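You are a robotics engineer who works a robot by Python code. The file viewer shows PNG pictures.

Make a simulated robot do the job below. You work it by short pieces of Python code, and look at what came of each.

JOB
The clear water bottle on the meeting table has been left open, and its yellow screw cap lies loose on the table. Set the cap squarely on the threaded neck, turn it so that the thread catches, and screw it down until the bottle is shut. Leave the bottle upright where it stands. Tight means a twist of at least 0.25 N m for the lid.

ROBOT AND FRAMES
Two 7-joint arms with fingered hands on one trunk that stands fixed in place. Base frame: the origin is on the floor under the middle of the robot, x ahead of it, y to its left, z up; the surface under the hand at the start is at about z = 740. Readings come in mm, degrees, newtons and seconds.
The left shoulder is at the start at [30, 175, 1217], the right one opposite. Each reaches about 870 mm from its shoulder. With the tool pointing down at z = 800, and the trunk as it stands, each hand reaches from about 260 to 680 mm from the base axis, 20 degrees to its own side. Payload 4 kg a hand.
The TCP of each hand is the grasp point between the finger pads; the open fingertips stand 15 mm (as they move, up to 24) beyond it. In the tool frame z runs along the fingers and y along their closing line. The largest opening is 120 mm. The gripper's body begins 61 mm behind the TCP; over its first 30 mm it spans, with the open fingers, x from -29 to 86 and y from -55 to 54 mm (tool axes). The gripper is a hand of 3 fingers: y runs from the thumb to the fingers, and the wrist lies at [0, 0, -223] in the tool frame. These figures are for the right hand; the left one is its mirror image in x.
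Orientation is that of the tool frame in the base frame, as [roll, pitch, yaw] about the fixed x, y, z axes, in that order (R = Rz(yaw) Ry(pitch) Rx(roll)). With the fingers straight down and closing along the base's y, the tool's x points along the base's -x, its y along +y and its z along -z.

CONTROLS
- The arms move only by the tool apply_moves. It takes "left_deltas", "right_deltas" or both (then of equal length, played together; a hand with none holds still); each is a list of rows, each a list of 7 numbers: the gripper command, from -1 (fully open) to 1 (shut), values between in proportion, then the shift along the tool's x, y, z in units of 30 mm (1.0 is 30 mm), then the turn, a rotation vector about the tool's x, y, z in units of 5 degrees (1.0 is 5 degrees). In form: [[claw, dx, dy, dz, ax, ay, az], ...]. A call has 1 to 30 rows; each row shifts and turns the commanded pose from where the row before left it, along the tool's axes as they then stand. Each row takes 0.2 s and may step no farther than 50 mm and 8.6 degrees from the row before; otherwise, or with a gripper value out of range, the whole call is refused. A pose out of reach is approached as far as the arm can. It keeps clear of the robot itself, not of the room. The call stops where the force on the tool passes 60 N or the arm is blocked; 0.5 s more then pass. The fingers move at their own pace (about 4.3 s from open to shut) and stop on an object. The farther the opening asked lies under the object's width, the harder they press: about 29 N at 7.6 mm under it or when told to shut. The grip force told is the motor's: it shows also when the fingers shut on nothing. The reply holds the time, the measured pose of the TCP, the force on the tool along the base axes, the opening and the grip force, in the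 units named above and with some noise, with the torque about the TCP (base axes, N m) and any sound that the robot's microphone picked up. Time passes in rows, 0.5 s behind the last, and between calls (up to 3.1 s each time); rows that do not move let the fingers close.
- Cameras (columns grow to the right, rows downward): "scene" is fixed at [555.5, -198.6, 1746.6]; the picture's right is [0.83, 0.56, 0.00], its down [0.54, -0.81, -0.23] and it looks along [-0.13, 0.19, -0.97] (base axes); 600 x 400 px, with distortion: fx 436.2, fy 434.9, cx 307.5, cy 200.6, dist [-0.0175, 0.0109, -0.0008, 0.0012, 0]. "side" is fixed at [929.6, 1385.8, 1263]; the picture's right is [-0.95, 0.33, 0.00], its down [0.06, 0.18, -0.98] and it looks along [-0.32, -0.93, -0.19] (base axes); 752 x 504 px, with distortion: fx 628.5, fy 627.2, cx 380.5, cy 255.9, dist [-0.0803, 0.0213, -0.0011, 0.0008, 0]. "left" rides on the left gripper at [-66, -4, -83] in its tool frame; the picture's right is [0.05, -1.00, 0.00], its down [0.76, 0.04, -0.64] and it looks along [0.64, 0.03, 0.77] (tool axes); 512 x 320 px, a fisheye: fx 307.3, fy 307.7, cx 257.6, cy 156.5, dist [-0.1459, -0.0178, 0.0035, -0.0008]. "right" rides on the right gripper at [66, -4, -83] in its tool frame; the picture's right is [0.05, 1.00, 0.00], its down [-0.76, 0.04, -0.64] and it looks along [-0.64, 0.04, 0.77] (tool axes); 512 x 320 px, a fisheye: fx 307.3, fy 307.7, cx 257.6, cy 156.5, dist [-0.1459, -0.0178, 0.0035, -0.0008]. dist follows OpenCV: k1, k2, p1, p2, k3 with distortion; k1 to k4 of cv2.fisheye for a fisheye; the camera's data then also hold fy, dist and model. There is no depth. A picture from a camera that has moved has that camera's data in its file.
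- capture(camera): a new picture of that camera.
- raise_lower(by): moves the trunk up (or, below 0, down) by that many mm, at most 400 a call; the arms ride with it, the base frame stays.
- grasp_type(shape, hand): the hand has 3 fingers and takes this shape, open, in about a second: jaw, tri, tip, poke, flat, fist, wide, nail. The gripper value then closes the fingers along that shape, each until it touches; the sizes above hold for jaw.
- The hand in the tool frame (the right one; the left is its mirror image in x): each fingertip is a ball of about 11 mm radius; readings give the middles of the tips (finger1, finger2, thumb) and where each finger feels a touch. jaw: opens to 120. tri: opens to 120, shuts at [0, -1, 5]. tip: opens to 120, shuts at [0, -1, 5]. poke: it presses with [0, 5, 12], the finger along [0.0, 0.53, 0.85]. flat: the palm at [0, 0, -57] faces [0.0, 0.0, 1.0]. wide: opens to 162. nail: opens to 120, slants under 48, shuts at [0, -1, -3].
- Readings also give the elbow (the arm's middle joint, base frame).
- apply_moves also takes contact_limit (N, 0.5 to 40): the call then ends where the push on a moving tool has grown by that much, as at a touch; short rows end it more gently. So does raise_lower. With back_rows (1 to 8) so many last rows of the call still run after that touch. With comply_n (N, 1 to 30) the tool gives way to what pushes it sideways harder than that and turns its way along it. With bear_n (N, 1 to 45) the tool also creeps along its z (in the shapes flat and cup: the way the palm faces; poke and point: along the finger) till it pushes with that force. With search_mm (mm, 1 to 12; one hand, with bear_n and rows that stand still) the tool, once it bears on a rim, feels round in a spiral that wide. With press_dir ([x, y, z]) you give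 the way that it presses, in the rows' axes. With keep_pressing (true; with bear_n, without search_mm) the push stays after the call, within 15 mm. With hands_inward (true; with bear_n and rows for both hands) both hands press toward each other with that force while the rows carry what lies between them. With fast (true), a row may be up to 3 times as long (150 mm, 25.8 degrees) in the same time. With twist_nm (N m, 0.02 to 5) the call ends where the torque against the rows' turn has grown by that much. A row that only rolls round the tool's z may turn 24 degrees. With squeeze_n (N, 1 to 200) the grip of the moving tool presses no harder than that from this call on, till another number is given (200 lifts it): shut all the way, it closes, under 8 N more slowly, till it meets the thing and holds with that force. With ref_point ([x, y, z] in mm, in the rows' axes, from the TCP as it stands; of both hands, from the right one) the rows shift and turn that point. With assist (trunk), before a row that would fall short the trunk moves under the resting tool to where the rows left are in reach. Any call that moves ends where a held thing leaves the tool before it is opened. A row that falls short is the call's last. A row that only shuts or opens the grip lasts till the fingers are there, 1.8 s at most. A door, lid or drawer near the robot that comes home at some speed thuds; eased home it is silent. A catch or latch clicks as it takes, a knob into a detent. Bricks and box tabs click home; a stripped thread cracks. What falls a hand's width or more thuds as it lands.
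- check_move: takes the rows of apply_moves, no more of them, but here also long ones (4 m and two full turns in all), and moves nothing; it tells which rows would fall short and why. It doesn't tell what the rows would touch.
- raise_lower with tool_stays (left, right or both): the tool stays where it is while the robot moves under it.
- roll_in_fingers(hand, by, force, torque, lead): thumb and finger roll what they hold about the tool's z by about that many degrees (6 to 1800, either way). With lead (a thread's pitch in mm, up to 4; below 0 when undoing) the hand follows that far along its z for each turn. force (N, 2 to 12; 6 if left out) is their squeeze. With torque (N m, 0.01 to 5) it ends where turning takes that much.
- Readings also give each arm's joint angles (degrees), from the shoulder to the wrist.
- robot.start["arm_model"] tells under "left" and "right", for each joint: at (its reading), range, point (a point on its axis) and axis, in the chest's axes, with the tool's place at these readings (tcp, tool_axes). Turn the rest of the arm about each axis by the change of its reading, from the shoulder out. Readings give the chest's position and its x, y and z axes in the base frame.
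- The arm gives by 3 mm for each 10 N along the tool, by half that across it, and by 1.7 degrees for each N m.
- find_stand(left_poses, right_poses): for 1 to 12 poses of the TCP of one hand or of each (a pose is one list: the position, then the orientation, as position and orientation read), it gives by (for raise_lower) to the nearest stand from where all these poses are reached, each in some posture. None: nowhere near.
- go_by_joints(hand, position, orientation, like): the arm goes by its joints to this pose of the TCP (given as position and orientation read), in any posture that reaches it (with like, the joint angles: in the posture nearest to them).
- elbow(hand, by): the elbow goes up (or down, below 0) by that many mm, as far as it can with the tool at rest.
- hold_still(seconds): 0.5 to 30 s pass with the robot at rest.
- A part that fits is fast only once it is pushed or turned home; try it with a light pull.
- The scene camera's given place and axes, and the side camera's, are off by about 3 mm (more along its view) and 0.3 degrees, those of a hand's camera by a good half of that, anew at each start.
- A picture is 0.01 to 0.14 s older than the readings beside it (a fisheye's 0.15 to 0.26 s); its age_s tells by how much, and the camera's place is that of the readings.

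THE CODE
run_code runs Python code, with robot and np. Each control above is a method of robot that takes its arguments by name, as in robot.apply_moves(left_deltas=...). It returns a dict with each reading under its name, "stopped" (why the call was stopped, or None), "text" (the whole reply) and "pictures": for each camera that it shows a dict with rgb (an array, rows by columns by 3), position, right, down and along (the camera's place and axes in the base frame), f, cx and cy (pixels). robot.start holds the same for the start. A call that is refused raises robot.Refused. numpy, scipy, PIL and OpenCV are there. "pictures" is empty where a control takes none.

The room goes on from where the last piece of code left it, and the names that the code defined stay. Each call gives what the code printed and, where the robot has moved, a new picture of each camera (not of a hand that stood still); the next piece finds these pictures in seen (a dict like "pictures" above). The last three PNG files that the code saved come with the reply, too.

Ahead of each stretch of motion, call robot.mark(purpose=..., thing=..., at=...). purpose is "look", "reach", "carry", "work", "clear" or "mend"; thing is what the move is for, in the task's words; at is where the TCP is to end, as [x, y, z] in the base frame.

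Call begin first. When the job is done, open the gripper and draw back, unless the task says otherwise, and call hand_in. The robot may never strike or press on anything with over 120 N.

Request:
begin()

```text
The code runs in /workdir/runs/start0.
time_s: 0.0
left_position: [509.2, 76.1, 1128.0]
left_orientation: [180.0, 0.0, -179.9]
left_ft_force: [0.1, 0.3, 0.3]
left_torque: [0.01, -0.02, -0.02]
left_width: 120.1
left_gripper_force: 0.1
left_shape: jaw
left_fingertips: [[-15.9, 70.9, 5.4], [14.5, 71.1, 4.5], [-0.2, -72.1, 3.1]]
left_joint angles: [-21.5, 37.5, -7.9, 88.7, -16.8, 60.4, 114.3]
left_elbow: [248.1, 182.8, 1470.8]
right_position: [470.3, -250.8, 1100.6]
right_orientation: [-179.9, 0.0, 180.0]
right_ft_force: [-0.5, 0.6, 0.3]
right_torque: [0.0, -0.01, -0.01]
right_width: 119.8
right_gripper_force: 0.0
right_shape: jaw
right_fingertips: [[15.1, 69.5, 5.0], [-14.6, 69.9, 4.7], [-0.4, -71.9, 2.6]]
right_joint angles: [6.1, 25.6, 2.1, 101.8, -26.1, 54.1, -78.5]
right_elbow: [205.4, -288.1, 1478.4]
trunk travel left (down, up): [-279.0, 261.0]
chest position: [0.5, 0.9, 1217.2]
chest axes: [[1.0, 0.0, -0.0004], [0.0, 1.0, 0.0], [0.0004, 0.0, 1.0]]
at 0 s; pictures: scene, right, left, side
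```

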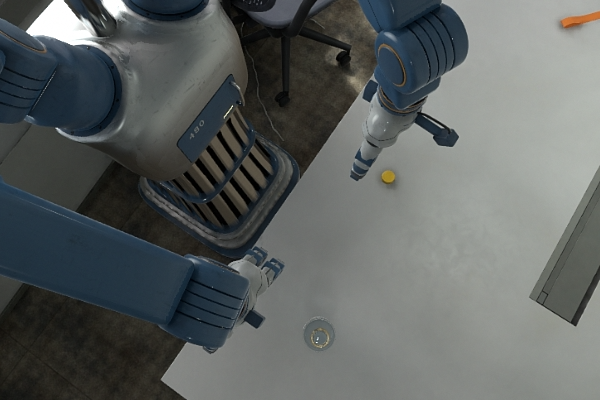

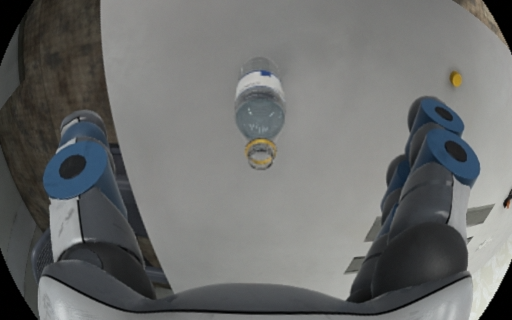

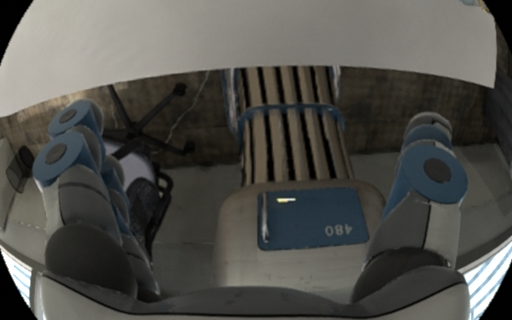

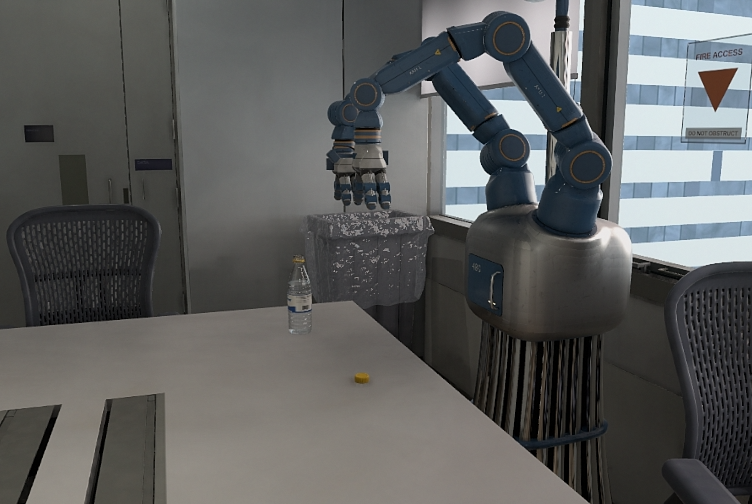

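```python
import cv2, json
from PIL import Image
S=robot.start
print(S.keys())
for k,p in S['pictures'].items():
    print(k,{a:(b if a!='rgb' else b.shape) for a,b in p.items()})
print(json.dumps(S['arm_model'],default=lambda x:np.array(x).tolist()))
def crop(p,c,w,h,s,name):
    im=Image.fromarray(p['rgb']).crop((c[0]-w,c[1]-h,c[0]+w,c[1]+h)).resize((2*w*s,2*h*s),Image.BICUBIC)
    if name: im.save(name)
    return im
P=S['pictures']
a=crop(P['scene'],(319,334),30,30,8,None);b=crop(P['scene'],(388,177),30,30,8,None)
im=Image.new('RGB',(960,480));im.paste(a,(0,0));im.paste(b,(480,0));im.save('a.png')
crop(P['side'],(330,320),60,75,7,'b.png')
crop(P['right'],(260,115),50,65,8,'c.png')
```

```text
dict_keys(['stopped', 'text', 'time_s', 'left_position', 'left_orientation', 'left_ft_force', 'left_torque', 'left_width', 'left_gripper_force', 'left_shape', 'left_fingertips', 'left_joint angles', 'left_elbow', 'right_position', 'right_orientation', 'right_ft_force', 'right_torque', 'right_width', 'right_gripper_force', 'right_shape', 'right_fingertips', 'right_joint angles', 'right_elbow', 'trunk travel left (down, up)', 'chest position', 'chest axes', 'pictures', 'arm_model'])
scene {'position': array([ 555.5, -198.6, 1746.6]), 'right': array([0.8319, 0.555 , 0.    ]), 'down': array([ 0.5405, -0.8101, -0.2272]), 'along': array([-0.1261,  0.189 , -0.9738]), 'f': 436.2, 'cx': 307.5, 'cy': 200.6, 'fy': 434.9, 'dist': array([-0.0175,  0.0109, -0.0008,  0.0012,  0.    ]), 'model': 'radial', 'age_s': 0.073, 'rgb': (400, 600, 3)}
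right {'position': array([ 403.9, -254.8, 1184.9]), 'right': array([-5.440e-02,  9.985e-01, -2.000e-04]), 'down': array([0.7639, 0.0418, 0.644 ]), 'along': array([ 0.6431,  0.0349, -0.765 ]), 'f': 307.3, 'cx': 257.6, 'cy': 156.5, 'fy': 307.7, 'dist': array([-0.1459, -0.0178,  0.0035, -0.0008]), 'model': 'fisheye', 'age_s': 0.231, 'rgb': (320, 512, 3)}
left {'position': array([ 576.7,   71.2, 1210.2]), 'right': array([-5.410e-02, -9.986e-01, -5.000e-04]), 'down': array([-0.764 ,  0.0411,  0.6438]), 'along': array([-0.6429,  0.0352, -0.7652]), 'f': 307.3, 'cx': 257.6, 'cy': 156.5, 'fy': 307.7, 'dist': array([-0.1459, -0.0178,  0.0035, -0.0008]), 'model': 'fisheye', 'age_s': 0.168, 'rgb': (320, 512, 3)}
side {'position': array([ 929.6, 1385.8, 1263. ]), 'right': array([-0.9452,  0.3265,  0.    ]), 'down': array([ 0.0607,  0.1757, -0.9826]), 'along': array([-0.3208, -0.9287, -0.1859]), 'f': 628.5, 'cx': 380.5, 'cy': 255.9, 'fy': 627.2, 'dist': array([-0.0803,  0.0213, -0.0011,  0.0008,  0.    ]), 'model': 'radial', 'age_s': 0.101, 'rgb': (504, 752, 3)}
{"left": {"at": [-21.53, 37.54, -7.85, 88.73, -16.81, 60.39, 114.26], "range": [[-129.0, 129.0], [-84.0, 118.0], [-147.0, 147.0], [2.0, 147.0], [-164.0, 164.0], [-115.0, 115.0], [-172.0, 172.0]], "point": [[29.6, 120.2, -150.1], [29.5, 175.0, 0.2], [86.0, 181.2, 82.3], [246.1, 182.7, 255.3], [343.9, 150.1, 236.8], [509.6, 75.5, 133.8], [509.7, 75.5, 63.8]], "axis": [[-0.0004, 0.3429, 0.9394], [0.3672, 0.8738, -0.3188], [-0.5664, -0.0618, -0.8218], [0.263, 0.9315, -0.2513], [-0.7934, 0.357, 0.493], [0.4105, 0.9119, 0.0003], [-0.0013, 0.0003, 1.0]], "slides": [false, false, false, false, false, false, false], "tcp": [509.9, 75.5, -88.8], "tool_axes": [[-1.0, -0.0005, -0.0013], [-0.0005, 1.0, -0.0003], [0.0013, -0.0003, -1.0]]},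 "right": {"at": [6.11, 25.58, 2.1, 101.78, -26.12, 54.09, -78.46], "range": [[-129.0, 129.0], [-84.0, 118.0], [-147.0, 147.0], [2.0, 147.0], [-164.0, 164.0], [-115.0, 115.0], [-172.0, 172.0]], "point": [[29.6, -120.1, -150.1], [29.5, -175.0, 0.2], [72.3, -210.2, 83.2], [204.7, -289.0, 261.7], [304.5, -284.8, 230.3], [470.3, -250.9, 107.8], [470.3, -250.9, 37.8]], "axis": [[0.0004, 0.3429, -0.9394], [0.1063, 0.934, 0.341], [0.429, -0.3524, 0.8317], [0.0732, 0.9313, 0.3568], [0.7938, 0.1622, -0.5862], [-0.2, 0.9798, 0.0002], [0.0004, 0.0003, -1.0]], "slides": [false, false, false, false, false, false, false], "tcp": [470.4, -250.8, -114.8], "tool_axes": [[-1.0, 0.0, -0.0004], [0.0, 1.0, 0.0003], [0.0004, 0.0003, -1.0]]}}
at 0 s; pictures: a.png, b.png, c.png
```

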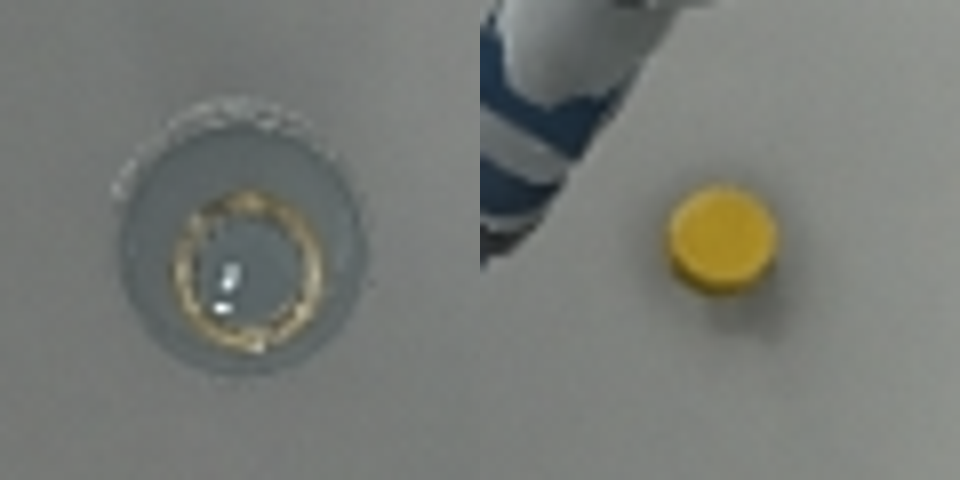

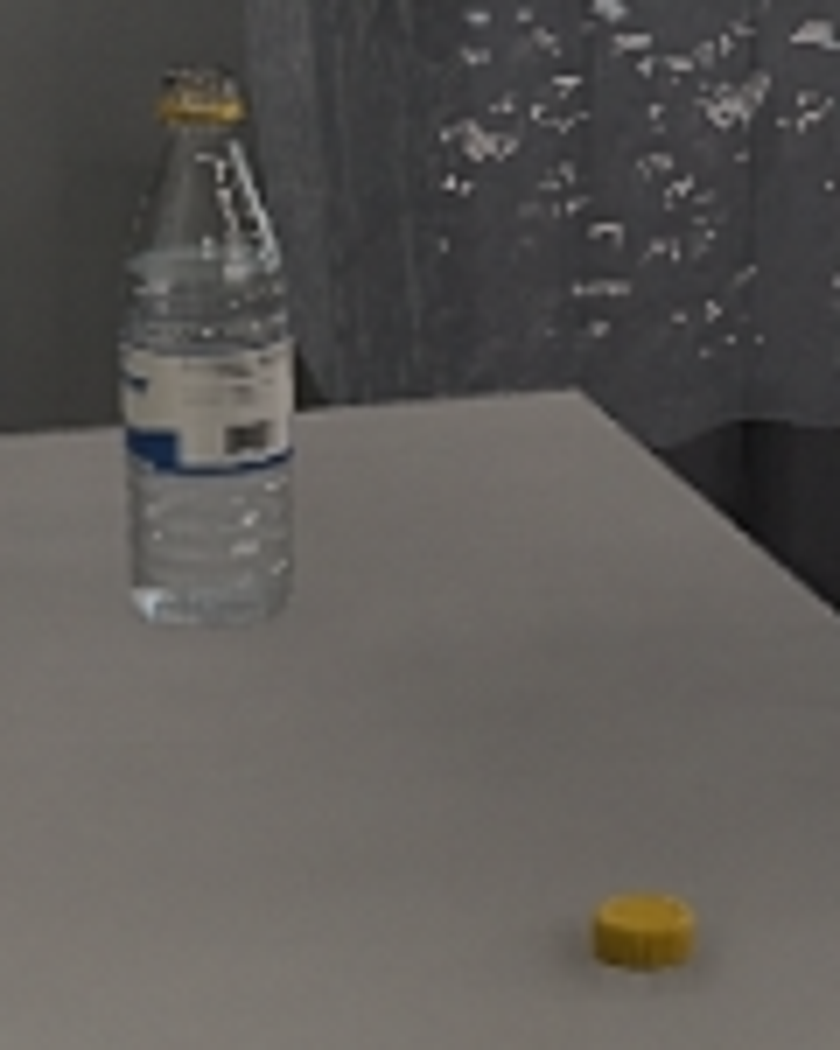

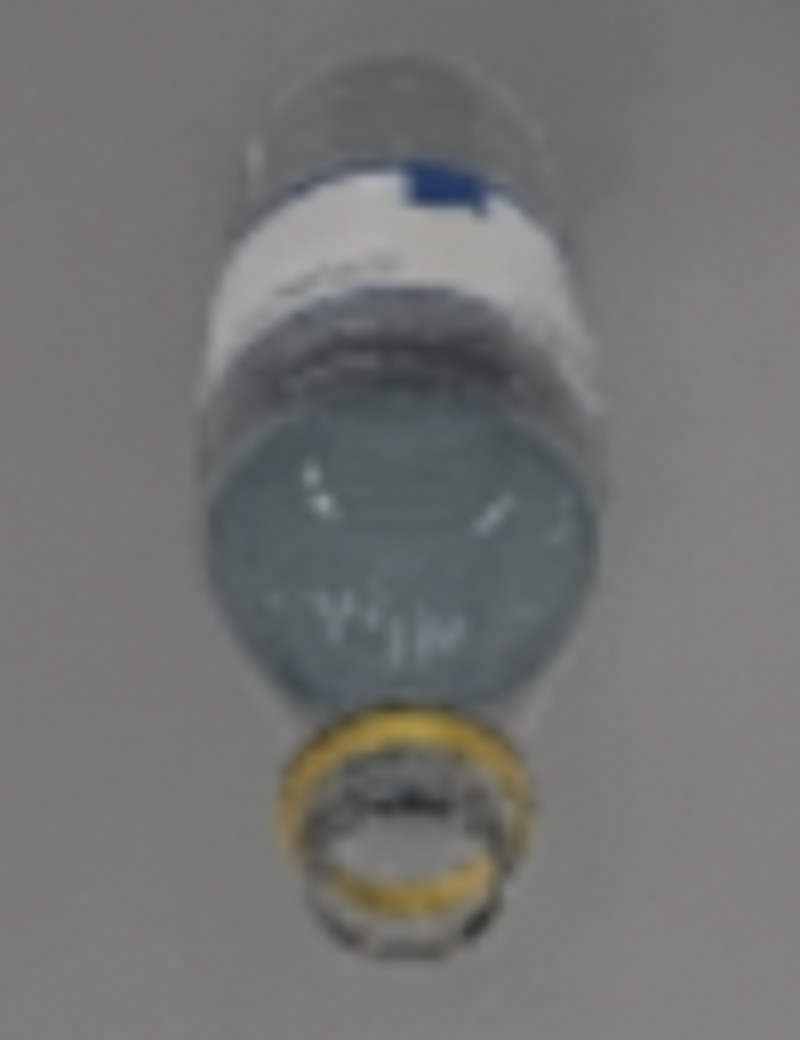

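```python
from scipy.spatial.transform import Rotation as Rot
from scipy.optimize import least_squares
def KK(p): return np.array([[p['f'],0,p['cx']],[0,p['fy'],p['cy']],[0,0,1.]])
def RC(p): return np.array([p['right'],p['down'],p['along']]).T
def ray(p,uv):
    x=np.array(uv,float).reshape(1,1,2)
    n=(cv2.fisheye.undistortPoints(x,KK(p),np.array(p['dist'])) if p['model']=='fisheye' else cv2.undistortPoints(x,KK(p),np.array(p['dist']))).ravel()
    d=RC(p)@np.array([n[0],n[1],1]); return np.array(p['position']),d/np.linalg.norm(d)
def proj(p,X):
    X=np.array(X,float).reshape(-1,3); c=((X-p['position'])@RC(p)).reshape(-1,1,3)
    z=np.zeros(3)
    u=(cv2.fisheye.projectPoints(c,z,z,KK(p),np.array(p['dist'])) if p['model']=='fisheye' else cv2.projectPoints(c,z,z,KK(p),np.array(p['dist'])))[0]
    return u.reshape(-1,2)
def tri(obs):
    A=np.zeros((3,3));b=np.zeros(3);R=[]
    for p,uv in obs:
        o,d=ray(p,uv);M=np.eye(3)-np.outer(d,d);A+=M;b+=M@o;R.append((o,M))
    X=np.linalg.solve(A,b);return X.round(1),[round(float(np.linalg.norm(M@(X-o))),1) for o,M in R]
def onz(p,uv,z):
    o,d=ray(p,uv);return o+d*(z-o[2])/d[2]
def unc(c,w,h,s,X): return (c[0]-w+X[0]/s-.5,c[1]-h+X[1]/s-.5)
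ring=[(P['scene'],unc((319,334),30,30,8,(249,272))),(P['side'],unc((330,320),60,75,7,(201,109))),(P['right'],unc((260,115),50,65,8,(406,812)))]
print('ring',tri(ring),tri(ring[:2]),tri(ring[1:]),tri(ring[::2]))
top=[(P['side'],unc((330,320),60,75,7,(200,73))),(P['right'],unc((260,115),50,65,8,(404,878)))]
print('top',tri(top))
cap=[(P['scene'],unc((388,177),30,30,8,(243,236))),(P['side'],unc((330,320),60,75,7,(644,913)))]
print('cap top',tri(cap))
print(tri(cap+[(P['right'],(457,79))]))
X=tri(cap)[0]
print('cap d',104/8/436*np.linalg.norm(X-P['scene']['position']),102/7/628*np.linalg.norm(X-P['side']['position']), 'h',38/7/628*np.linalg.norm(X-P['side']['position']))
X=tri(ring)[0]
print('ring d',252/8/307*np.linalg.norm(X-P['right']['position']),'body',172/7/628*np.linalg.norm(X-[0,0,100]-P['side']['position']))
for z in range(730,980,10): 
    u=proj(P['side'],[X[0],X[1],z])[0]; print(z,((u+.5-[270,245])*7).round())
crop(P['right'],(457,79),20,20,12,'c.png')
```

```text
ring (array([ 603.7, -239.4,  940.1]), [4.1, 3.1, 2.2]) (array([ 604.3, -237.3,  941.4]), [3.2, 3.2]) (array([ 600.8, -241.2,  940.7]), [0.7, 0.7]) (array([ 608.3, -239.7,  932.3]), [1.2, 1.2])
top (array([ 600.5, -241.6,  954.5]), [0.4, 0.4])
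cap top (array([549.5, 150.4, 753.9]), [2.6, 2.6])
(array([548.8, 148.8, 752.1]), [3.4, 2.8, 2.4])
cap d 31.375279895912318 32.2334460698403 h 12.008538731901288
ring d 32.46048662232289 body 66.93178884062908
730 [207. 638.]
740 [207. 613.]
750 [206. 589.]
760 [205. 564.]
770 [204. 539.]
780 [204. 515.]
790 [203. 490.]
800 [202. 465.]
810 [202. 440.]
820 [201. 415.]
830 [200. 390.]
840 [200. 365.]
850 [199. 340.]
860 [198. 315.]
870 [198. 290.]
880 [197. 264.]
890 [196. 239.]
900 [196. 214.]
910 [195. 188.]
920 [194. 163.]
930 [194. 137.]
940 [193. 111.]
950 [192.  86.]
960 [192.  60.]
970 [191.  34.]
at 0 s; pictures: c.png
```

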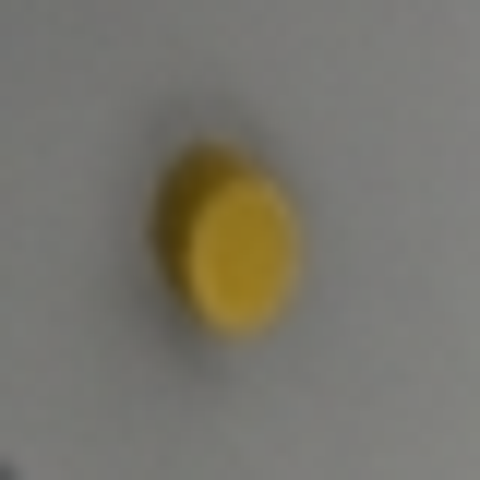

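```python
def RM(o): return Rot.from_euler('xyz',o,degrees=True).as_matrix()
def EU(R): return Rot.from_matrix(R).as_euler('xyz',degrees=True).round(2).tolist()
def down(yaw): return RM([180,0,yaw])
def sideR(az,tilt):
    a,t=np.radians([az,tilt]); z=np.array([np.cos(a)*np.cos(t),np.sin(a)*np.cos(t),-np.sin(t)])
    y=np.array([-np.sin(a),np.cos(a),0]); return np.array([np.cross(y,z),y,z]).T
def T(f,**k):
    try:
        r=f(**k); print(r['text'] if isinstance(r,dict) else r); return r
    except robot.Refused as e: print('refused',e)
T(robot.find_stand,left_poses=[[602,-240,955,180,0,180]])
T(robot.find_stand,right_poses=[[549,150,755,180,0,-100]])
T(robot.find_stand,right_poses=[[549,150,755,180,0,-100],[602,-240,990,180,0,-100],[602,-240,950,180,0,90]],left_poses=[[602,-240,830]+EU(sideR(-45,10))])
T(robot.find_stand,left_poses=[[602,-240,830]+EU(sideR(-45,0))])
for i in range(3):
    r=robot.capture(camera='right'); print(r.keys(), r['text'][:300], r['pictures']['right']['position'],r['pictures']['right']['along'])
crop(P['side'],(360,140),60,80,6,'b.png')
crop(P['scene'],(410,100),80,100,5,'a.png')
```

```text
by: None
by: None
by: None
solution.py:74: UserWarning: Gimbal lock detected. Setting third angle to zero since it is not possible to uniquely determine all angles.
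by: -200.0
dict_keys(['stopped', 'text', 'taken', 'pictures']) taken [ 403.9 -254.8 1184.9] [ 0.6431  0.0349 -0.765 ]
dict_keys(['stopped', 'text', 'taken', 'pictures']) taken [ 403.9 -254.8 1184.9] [ 0.6431  0.0349 -0.765 ]
dict_keys(['stopped', 'text', 'taken', 'pictures']) taken [ 403.9 -254.8 1184.9] [ 0.6431  0.0349 -0.765 ]
at 0 s; pictures: scene, side, b.png, a.png
```

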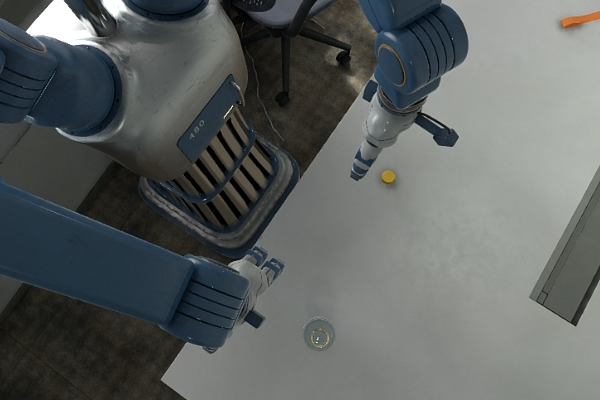

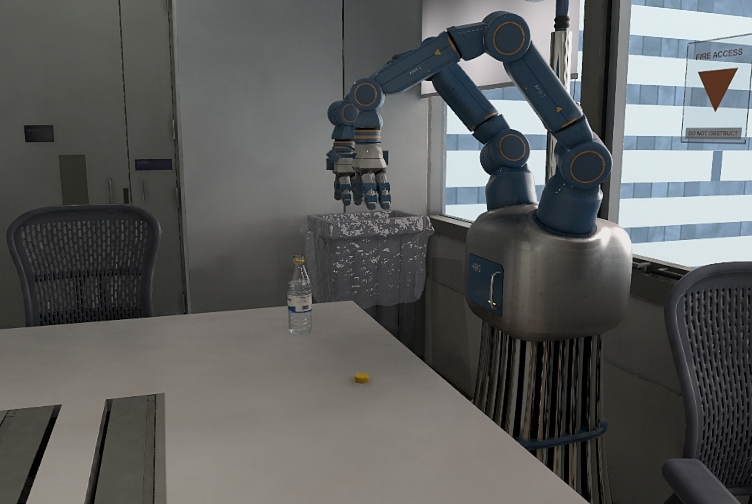

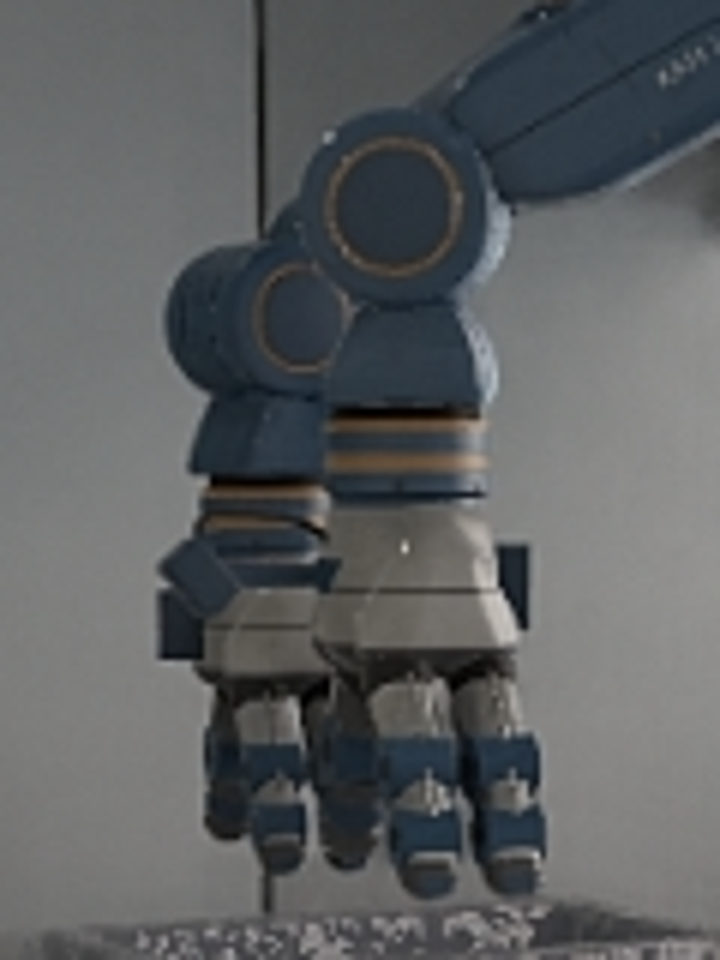

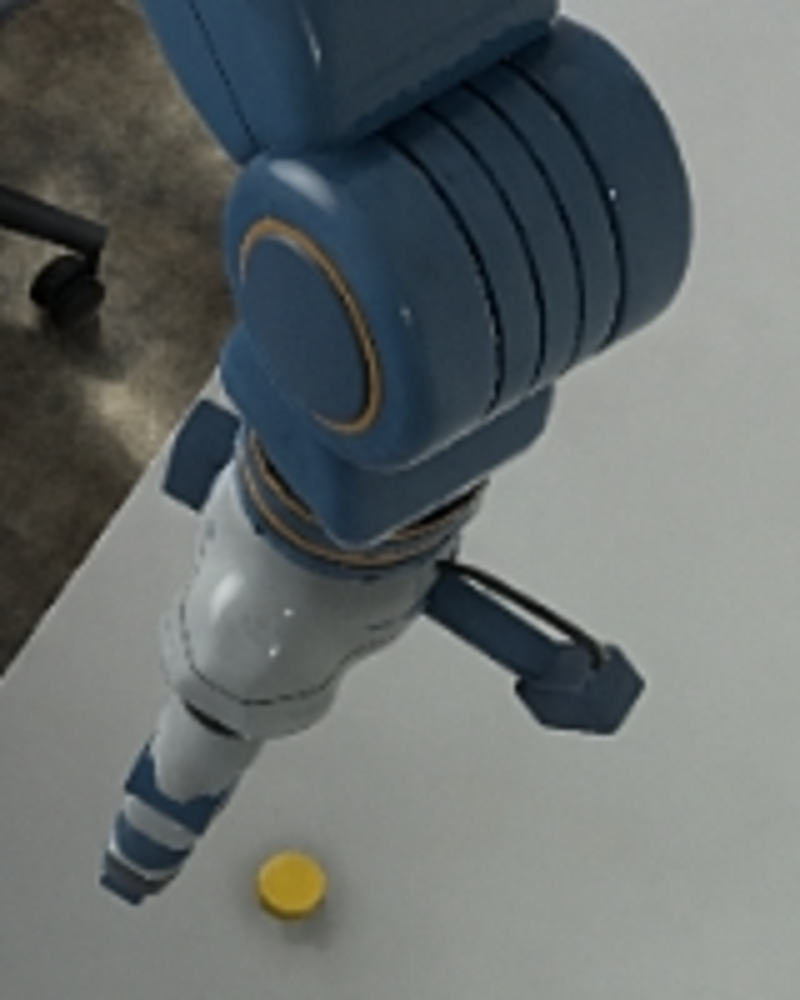

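```python
import warnings; warnings.filterwarnings('ignore')
AM=S['arm_model']
def fk(h,q,chest=(0.5,0.9,1217.2)):
    m=AM[h]; R=np.eye(3); t=np.zeros(3); pts=[]
    for i in range(7):
        p=np.array(m['point'][i]); a=np.array(m['axis'][i]); a=a/np.linalg.norm(a)
        pts.append(R@p+t+chest)
        Ri=Rot.from_rotvec(a*np.radians(q[i]-m['at'][i])).as_matrix()
        t=t+R@(p-Ri@p); R=R@Ri
    return R@np.array(m['tcp'])+t+chest, R@np.array(m['tool_axes']).T, np.array(pts)
def ik(h,X,Rt,q0,cz=1217.2):
    rg=np.array(AM[h]['range'])
    def f(q):
        p,R,_=fk(h,q,(0.5,0.9,cz)); return np.r_[p-X,Rot.from_matrix(R@Rt.T).as_rotvec()*300,(q-q0)*0.01]
    s=least_squares(f,np.clip(q0,rg[:,0]+.1,rg[:,1]-.1),bounds=(rg[:,0],rg[:,1])); return s.x.round(1),np.linalg.norm(s.fun[:6]).round(1)
qR=np.array(AM['right']['at']);qL=np.array(AM['left']['at'])
for cz in (1217,1150,1100,1050,1000,950):
    print(cz,ik('right',np.array([549,150,755]),down(-100),qR,cz))
for yaw in (180,-140,-100,-60,0,90,140):
    print(yaw,[robot.find_stand(right_poses=[[549,y,755,180,0,yaw]])['text'] for y in (150,130,100,50)])
for lean in (5,10,15,20):
    ax=np.array([0.53,-0.85,0]); R=Rot.from_rotvec(ax*np.radians(lean)).as_matrix()@down(-140)
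    print(lean,R[:,2].round(2),robot.find_stand(right_poses=[[549,150,755]+EU(R)])['text'])
```

```text
1217 (array([ -22.5,  114.8,    4.8,   12.9,  -26.3,   61.3, -134.8]), np.float64(10.8))
1150 (array([ -22.3,  100.7,   10.5,   31.3,  -33.9,   60.4, -128.7]), np.float64(0.0))
1100 (array([ -22.4,   91.8,   12. ,   41.5,  -35.6,   60.5, -125.4]), np.float64(0.0))
1050 (array([ -23.1,   85.1,   13.1,   46.7,  -35.6,   62.9, -124.1]), np.float64(0.0))
1000 (array([ -24. ,   79.7,   14.1,   49. ,  -34.8,   66.4, -123.8]), np.float64(0.0))
950 (array([ -25.2,   75.3,   14.9,   48.9,  -33.6,   71. , -124.2]), np.float64(0.0))
180 ['by: None', 'by: None', 'by: -100.0', 'by: None']
-140 ['by: None', 'by: None', 'by: -100.0', 'by: None']
-100 ['by: None', 'by: None', 'by: -100.0', 'by: None']
-60 ['by: None', 'by: None', 'by: -100.0', 'by: None']
0 ['by: None', 'by: None', 'by: -100.0', 'by: -100.0']
90 ['by: None', 'by: None', 'by: -100.0', 'by: None']
140 ['by: None', 'by: None', 'by: -100.0', 'by: None']
5 [ 0.07  0.05 -1.  ] by: None
10 [ 0.15  0.09 -0.98] by: None
15 [ 0.22  0.14 -0.97] by: -100.0
20 [ 0.29  0.18 -0.94] by: -100.0
at 0 s; pictures: scene, side
```

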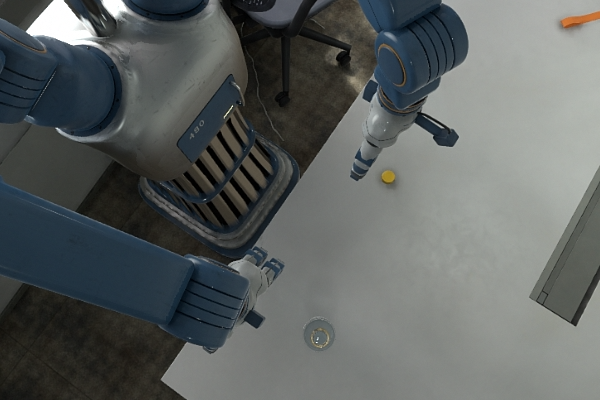

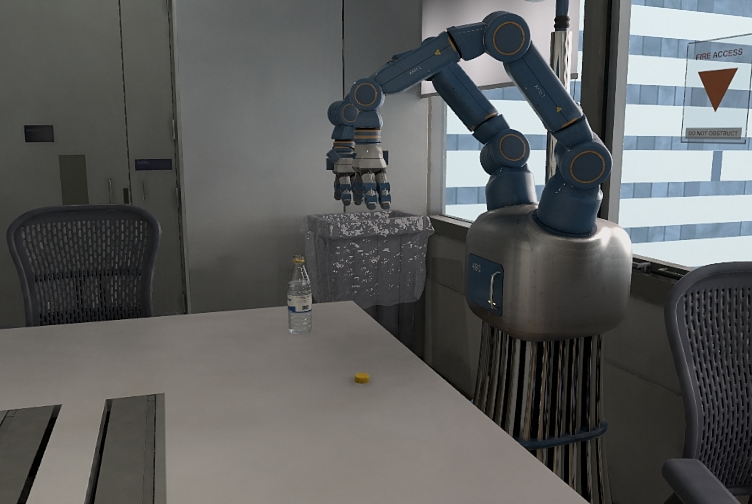

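```python
from scipy.spatial.transform import Slerp
def rows_from(p0,R0,poses,claws):
    out=[];p=np.array(p0,float);R=R0
    for (q,Q),c in zip(poses,claws):
        d=R.T@(np.array(q)-p)/30; w=np.degrees(Rot.from_matrix(R.T@Q).as_rotvec())/5
        out.append([float(c)]+d.tolist()+w.tolist()); p=np.array(q,float);R=Q
    return out
def ease(n,k=0.5):
    s=np.arange(1,n+1)/n; return (1-k)*s+k*(s*s*(3-2*s))
def bez(pts,s):
    pts=[np.array(p,float) for p in pts]
    while len(pts)>1: pts=[a*(1-s)+b*s for a,b in zip(pts[:-1],pts[1:])]
    return pts[0]
def path(pts,R0,R1,n,k=0.5):
    w=Rot.from_matrix(R1@R0.T).as_rotvec()
    return [(bez(pts,s),Rot.from_rotvec(w*s).as_matrix()@R0) for s in ease(n,k)]
def pose(r,h): return np.array(r[h+'_position'],float),RM(r[h+'_orientation'])
def mx(rows):
    a=np.array(rows);return (np.linalg.norm(a[:,1:4],axis=1).max()*30).round(1),(np.linalg.norm(a[:,4:],axis=1).max()*5).round(1)
pl,Rl=pose(S,'left');pr,Rr=pose(S,'right')
T(robot.find_stand,right_poses=[[549,150,755,180,0,-100]],left_poses=[[500,400,1000,180,0,180]])
n=20
L=rows_from(pl,Rl,path([pl,[560,400,1128]],Rl,Rl,n),[-1]*n)
Rw=rows_from(pr,Rr,path([pr,[549,150,900]],Rr,down(-100),n),[0]*n)
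T(robot.check_move,left_deltas=L,right_deltas=Rw)
for cz in (1217,1150,1100,1050,1000):
  for az,t in ((-36,0),(-36,15),(-50,15),(-60,15),(-50,25)):
    print(cz,az,t,ik('left',np.array([602,-240,830]),sideR(az,t),np.array([-30,80,-10,70,0,-40,100]),cz))
  print('  R',ik('right',np.array([602,-240,955]),down(-100),qR,cz))
for az,t in ((-36,0),(-36,15),(-50,15),(-60,15),(-50,25)):
    print(az,t,robot.find_stand(left_poses=[[602,-240,830]+EU(sideR(az,t))])['text'])
# table edge
print([onz(P['scene'],u,740).round() for u in ((161,379),(300,178),(372,75))])
```

```text
by: None
every row is in reach
left fingertips at the last pose, as now bent (base frame): [[577.0, 471.0, 1123.0], [547.0, 471.0, 1123.0], [562.0, 328.0, 1125.0]]
right fingertips at the last pose, as now bent (base frame): [[478.0, 148.0, 898.0], [483.0, 177.0, 898.0], [620.0, 138.0, 899.0]]
1217 -36 0 (array([-27.3, 117.9, -15.5,  44.1,  -2.7, -61.5,  88.3]), np.float64(0.0))
1217 -36 15 (array([-31.7, 106.6, -15.2,  59.1,  -0.9, -49.6,  88.5]), np.float64(0.0))
1217 -50 15 (array([-26.9, 106.4, -18.8,  55.6, -25.2, -49.5, 102.6]), np.float64(0.0))
1217 -60 15 (array([-25.1, 109. , -25.6,  48. , -39.4, -51.8, 116.6]), np.float64(0.0))
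1217 -50 25 (array([-27.6, 100.9, -15.8,  59.5, -29.8, -37.5, 103.7]), np.float64(0.0))
  R (array([  15. ,   60.9,   14.5,   65.6,  -39.2,   58.1, -155.7]), np.float64(0.0))
1150 -36 0 (array([-32.1, 103.9, -14.6,  64.1,  -1.6, -66.8,  88.3]), np.float64(0.0))
1150 -36 15 (array([-35.4,  94.9, -14.9,  72.9,  -0.4, -51.1,  88.7]), np.float64(0.0))
1150 -50 15 (array([-29.5,  94.1, -16. ,  70. , -25.6, -50.6,  99.9]), np.float64(0.0))
1150 -60 15 (array([-27.8,  95.7, -20.8,  64.1, -41.4, -52.7, 112.4]), np.float64(0.0))
1150 -50 25 (array([-29.4,  89.3, -12.9,  71.6, -29.5, -36.9, 100.5]), np.float64(0.0))
  R (array([  13.3,   54.6,   15.5,   65.9,  -36.8,   64.2, -156.8]), np.float64(0.0))
1100 -36 0 (array([-34.7,  95.3, -14.3,  73.9,  -1.2, -67.7,  88.3]), np.float64(0.0))
1100 -36 15 (array([-37.7,  87. , -15. ,  80.2,  -0.2, -50.2,  88.8]), np.float64(0.0))
1100 -50 15 (array([-30.8,  85.9, -14.5,  77.5, -26.2, -49.4,  98.8]), np.float64(0.0))
1100 -60 15 (array([-28.9,  87.3, -18.3,  72.1, -43.2, -51.4, 111.2]), np.float64(0.0))
1100 -50 25 (array([-30.1,  81.5, -10.8,  77.9, -29.8, -34.7,  99.1]), np.float64(0.0))
  R (array([  11.8,   50.8,   16. ,   64. ,  -34.8,   69.7, -158.1]), np.float64(0.0))
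1050 -36 0 (array([-37. ,  87.4, -14.2,  81.4,  -1. , -66.9,  88.2]), np.float64(0.0))
1050 -36 15 (array([-39.8,  79.7, -15.1,  85.7,  -0.1, -48.1,  88.7]), np.float64(0.0))
1050 -50 15 (array([-31.8,  78.3, -12.9,  83.1, -26.9, -46.9,  98.2]), np.float64(0.0))
1050 -60 15 (array([-29.7,  79.5, -16.1,  77.9, -45.3, -48.8, 111.2]), np.float64(0.0))
1050 -50 25 (array([-30.3,  74.2,  -8.4,  82.5, -30.2, -31.3,  97.9]), np.float64(0.0))
  R (array([   9.8,   48. ,   16.2,   60.3,  -33.1,   76. , -159.6]), np.float64(0.0))
1000 -36 0 (array([-39. ,  79.9, -14.2,  87.1,  -0.9, -64.9,  88. ]), np.float64(0.0))
1000 -36 15 (array([-41.8,  72.7, -15.5,  89.7,   0.1, -44.8,  88.5]), np.float64(0.0))
1000 -50 15 (array([-32.4,  71.1, -11.1,  87.1, -27.8, -43.3,  98. ]), np.float64(0.0))
1000 -60 15 (array([-30.3,  72.3, -14. ,  82.1, -47.8, -45.3, 112.2]), np.float64(0.0))
1000 -50 25 (array([-30. ,  67.4,  -5.2,  85.4, -30.5, -26.6,  96.6]), np.float64(0.0))
  R (array([   7.4,   46.4,   15.9,   54.3,  -31.7,   83.1, -161.5]), np.float64(0.0))
-36 0 by: -200.0
-36 15 by: -100.0
-50 15 by: -200.0
-60 15 by: -200.0
-50 25 by: -200.0
[array([ 382., -513.,  740.]), array([379.,  33., 740.]), array([379., 361., 740.])]
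at 0 s; pictures: scene, side
```

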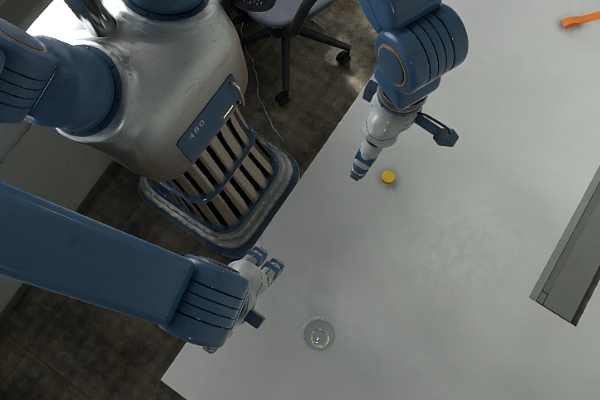

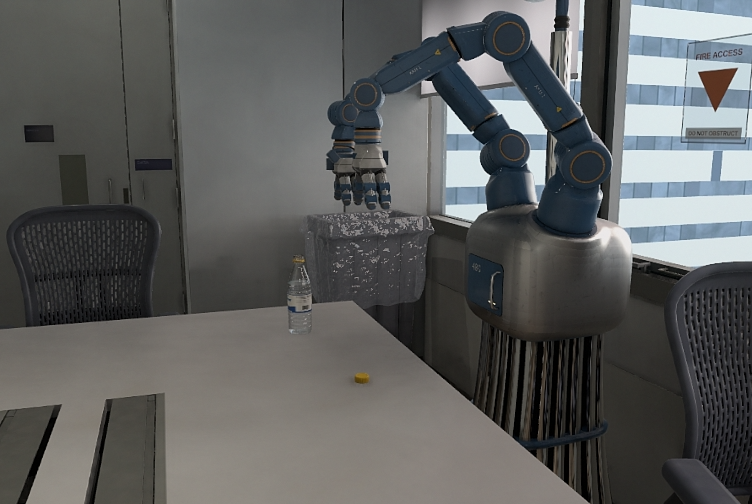

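```python
dz=150
def simq(h,poses,q,cz=1217.2):
    out=[]
    for p,R in poses:
        q,e=ik(h,p,R,q,cz); out.append((q,e))
    return out
for az0,az1,t in ((-45,-45,12),(-50,-50,12),(-20,-45,12)):
    sb=np.array([500,340,850+dz]); Rs=sideR(az0,25); Rb=sideR(az1,t); B=np.array([602,-240,830+dz])
    Lp=path([pl,[520,250,1100],sb],Rl,Rs,8)
    Rp=path([pr,[549,150,850+dz]],Rr,down(-100),8)
    Rp+=[(np.array([549,150,748+dz]),down(-100))]; Lp+=[Lp[-1]]
    Rp+=path([Rp[-1][0],[549,150,950+dz],[580,-100,1050+dz],[602,-240,1020+dz]],down(-100),down(-100),10)
    Lp+=path([sb,[480,100,850+dz],B-150*Rb[:,2]],Rs,Rb,10)
    Lp+=[(B,Rb)];Rp+=[Rp[-1]]
    Lp+=[(B,Rb)]*4;Rp+=[(np.array([602,-240,950+dz]),down(y)) for y in (-100,-200,-300,-400)]
    T(robot.check_move,left_deltas=rows_from(pl,Rl,Lp,[-1]*30),right_deltas=rows_from(pr,Rr,Rp,[0]*30))
    qs=simq('left',Lp,qL); print(qs[7],qs[-1])
```

```text
every row is in reach
left fingertips at the last pose, as now bent (base frame): [[659.0, -197.0, 994.0], [654.0, -192.0, 964.0], [554.0, -294.0, 979.0]]
right fingertips at the last pose, as now bent (base frame): [[569.0, -303.0, 1096.0], [546.0, -284.0, 1096.0], [649.0, -185.0, 1099.0]]
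(array([ 89. ,  70.1,  68.8, 100.5, -19. ,  30.6,   1.9]), np.float64(0.0)) (array([ 16.2, 105. ,  59.7,  82.5, -14.8, -30.4,   2.8]), np.float64(0.0))
every row is in reach
left fingertips at the last pose, as now bent (base frame): [[662.0, -202.0, 994.0], [658.0, -197.0, 964.0], [549.0, -289.0, 980.0]]
right fingertips at the last pose, as now bent (base frame): [[569.0, -303.0, 1096.0], [546.0, -284.0, 1096.0], [649.0, -185.0, 1099.0]]
(array([ 85.9,  68.1,  65.6,  96. , -12. ,  36.9,  -5.6]), np.float64(0.0)) (array([ 18.3, 106.3,  62.4,  80.9, -12.8, -22.1,  -3.2]), np.float64(0.0))
every row is in reach
left fingertips at the last pose, as now bent (base frame): [[659.0, -196.0, 994.0], [654.0, -192.0, 965.0], [554.0, -294.0, 980.0]]
right fingertips at the last pose, as now bent (base frame): [[569.0, -303.0, 1096.0], [546.0, -284.0, 1096.0], [649.0, -185.0, 1099.0]]
(array([ 45.8,  38.9,   3.3, 119.6, -66.6, -46.9,  90. ]), np.float64(0.0)) (array([ -7. ,  84.5,  22.4,  82.5, -22.8, -42.3,  57.2]), np.float64(0.0))
at 0 s; pictures: scene, side
```

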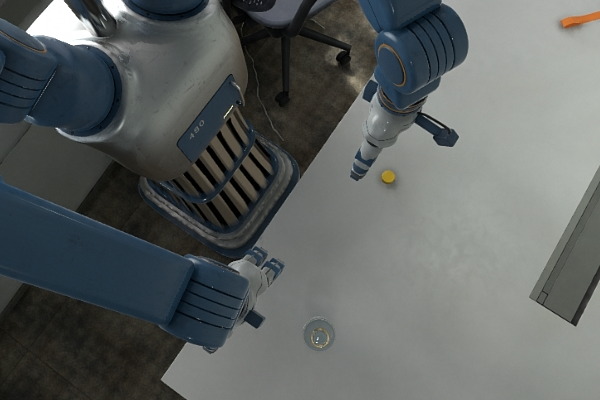

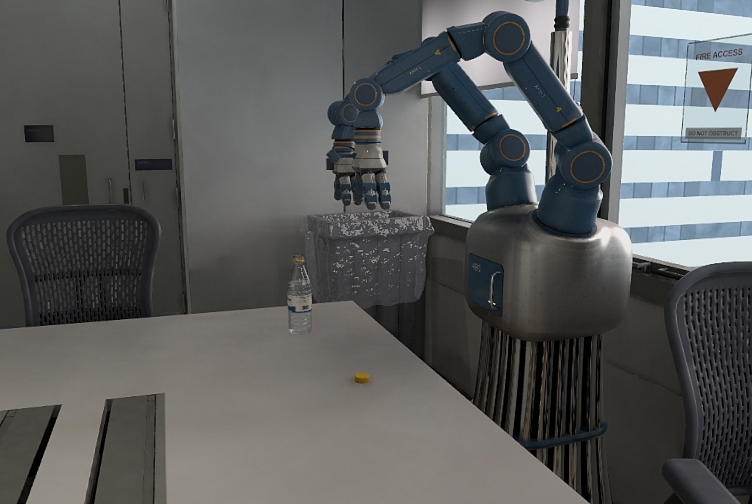

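```python
def show(r,hands=('left','right')):
    print('t',r['time_s'],'stopped',r['stopped'])
    for l in r['text'].split('\n'):
        if l.startswith(('time_s','chest axes')): continue
        if l.startswith('left') and 'left' not in hands: continue
        if l.startswith('right') and 'right' not in hands: continue
        print(' ',l)
robot.mark(purpose='reach',thing='yellow screw cap',at=[549,150,830])
r=robot.grasp_type(shape='tri',hand='right'); print(r['right_fingertips'])
n=18
pl,Rl=pose(r,'left');pr,Rr=pose(r,'right')
L=rows_from(pl,Rl,path([pl,[520,260,1100],[510,345,1000]],Rl,sideR(-25,25),n),[-1]*n)
Rw=rows_from(pr,Rr,path([pr,[500,-30,1080],[549,150,980]],Rr,down(-100),n),[0.2]*n)
print(mx(L),mx(Rw))
r=robot.apply_moves(left_deltas=L,right_deltas=Rw); show(r)
if not r['stopped']:
    r=robot.raise_lower(by=-150); show(r)
```

```text
[[15.1, 69.5, 5.0], [-14.6, 69.9, 4.7], [-0.4, -71.9, 2.6]]
(np.float64(21.2), np.float64(4.8)) (np.float64(29.6), np.float64(5.5))
t 5.0 stopped None
  left_position: [511.1, 345.2, 999.2]
  left_orientation: [179.5, 65.0, 154.4]
  left_ft_force: [0.4, 0.1, -0.9]
  left_torque: [0.01, 0.02, -0.03]
  left_width: 120.1
  left_gripper_force: 0.1
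  left_shape: jaw
  left_fingertips: [[-15.9, 70.9, 5.4], [14.5, 71.1, 4.5], [-0.2, -72.1, 3.1]]
  left_joint angles: [90.9, 66.7, 66.1, 113.5, -53.8, 2.1, 46.0]
  left_elbow: [54.3, 508.6, 1220.8]
  right_position: [548.3, 151.9, 981.8]
  right_orientation: [-179.9, 0.1, -100.1]
  right_ft_force: [-0.1, 0.1, -0.9]
  right_torque: [0.01, -0.05, 0.03]
  right_width: 48.3
  right_gripper_force: 0.0
  right_shape: tri
  right_fingertips: [[14.6, 34.8, 4.8], [-15.3, 35.0, 4.8], [0.1, -35.9, 3.5]]
  right_joint angles: [-22.1, 79.2, 20.1, 49.8, -40.7, 68.5, -121.2]
  right_elbow: [335.5, -58.8, 1290.7]
  left joints allow a turn about the tool's z of: [240.0, -340.0]
  right joints allow a turn about the tool's z of: [320.0, -50.0]
  trunk travel left (down, up): [-279.0, 261.0]
  chest position: [0.3, 1.1, 1217.3]
t 7.2 stopped None
  left_position: [511.7, 345.9, 851.8]
  left_orientation: [179.5, 64.9, 154.6]
  left_ft_force: [-0.1, -0.7, 0.5]
  left_torque: [0.0, 0.04, 0.02]
  left_width: 120.1
  left_gripper_force: 0.1
  left_shape: jaw
  left_fingertips: [[-15.9, 70.9, 5.4], [14.5, 71.1, 4.5], [-0.2, -72.1, 3.1]]
  left_joint angles: [91.2, 67.2, 66.8, 113.6, -64.2, 2.8, 56.1]
  left_elbow: [54.0, 507.6, 1070.7]
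  right_position: [548.3, 150.3, 832.9]
  right_orientation: [-179.9, 0.1, -100.2]
  right_ft_force: [-0.1, -0.3, 0.2]
  right_torque: [0.02, -0.01, 0.0]
  right_width: 48.3
  right_gripper_force: 0.1
  right_shape: tri
  right_fingertips: [[14.6, 34.8, 4.8], [-15.3, 35.0, 4.8], [0.1, -35.9, 3.5]]
  right_joint angles: [-22.2, 78.9, 19.7, 50.1, -40.3, 68.2, -121.3]
  right_elbow: [334.2, -59.3, 1144.3]
  trunk travel left (down, up): [-129.0, 411.0]
  chest position: [0.8, 0.2, 1067.0]
at 7 s; pictures: scene, right, left, side
```

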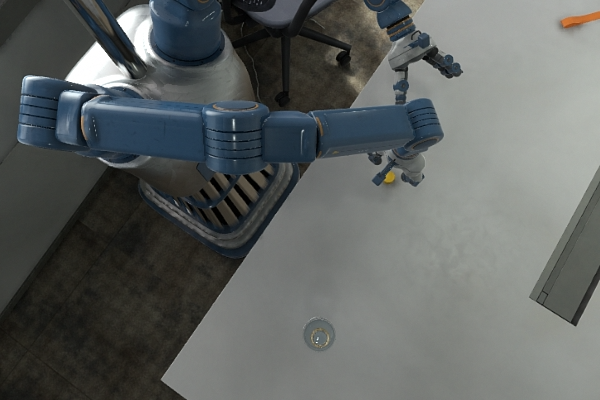

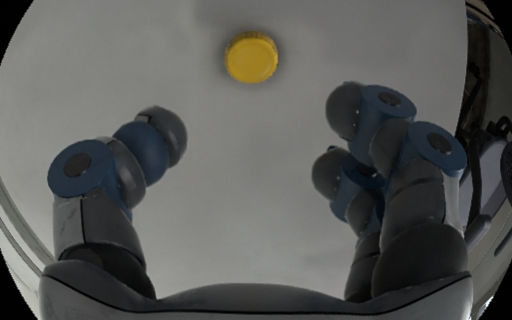

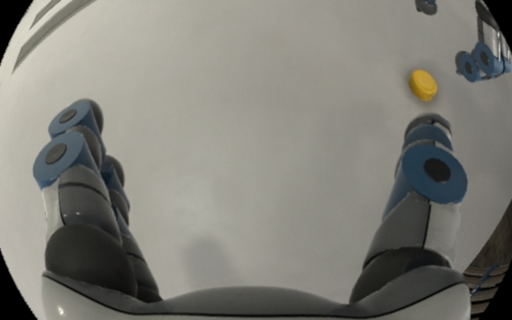

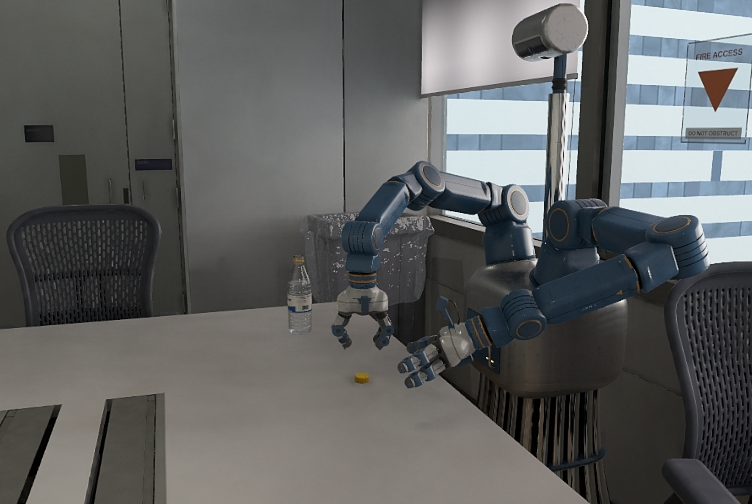

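```python
def avg(cam,n=6):
    ps=[robot.capture(camera=cam)['pictures'][cam] for i in range(n)]
    p=dict(ps[-1]); p['rgb']=np.mean([q['rgb'].astype(float) for q in ps],0).round().astype(np.uint8); return p
P1={c:avg(c) for c in ('right','left','side','scene')}; r1=r
print(P1['right']['position'],P1['left']['position'])
for h,off in (('right',[66,-4,-83]),('left',[-66,-4,-83])):
  for rr,PP in ((S,P),(r1,P1)):
    p,R=pose(rr,h); print(h,(R.T@(PP[h]['position']-p)).round(1),(R.T@RC(PP[h])).T.round(4).tolist())
crop(P1['right'],(252,58),40,35,12,'a.png')
crop(P1['left'],(423,85),30,30,12,'b.png')
crop(P1['right'],(260,140),160,90,3,'c.png')
```

```text
[538.   82.4 915.1] [469.2 359.8 945.6]
right [ 66.4  -4.1 -84.3] [[0.0544, 0.9985, -0.0015], [-0.7639, 0.0407, -0.6441], [-0.6431, 0.0362, 0.7649]]
right [ 68.5  -2.  -82.3] [[0.0553, 0.9985, 0.0007], [-0.7634, 0.0427, -0.6445], [-0.6436, 0.0352, 0.7647]]
left [-67.5  -5.  -82.2] [[0.0558, -0.9985, 0.0005], [0.7639, 0.0424, -0.6438], [0.6428, 0.0363, 0.7652]]
left [-66.1  -5.  -80. ] [[0.0539, -0.9985, -0.0019], [0.7639, 0.0425, -0.6439], [0.6431, 0.0333, 0.7652]]
at 7 s; pictures: a.png, b.png, c.png
```

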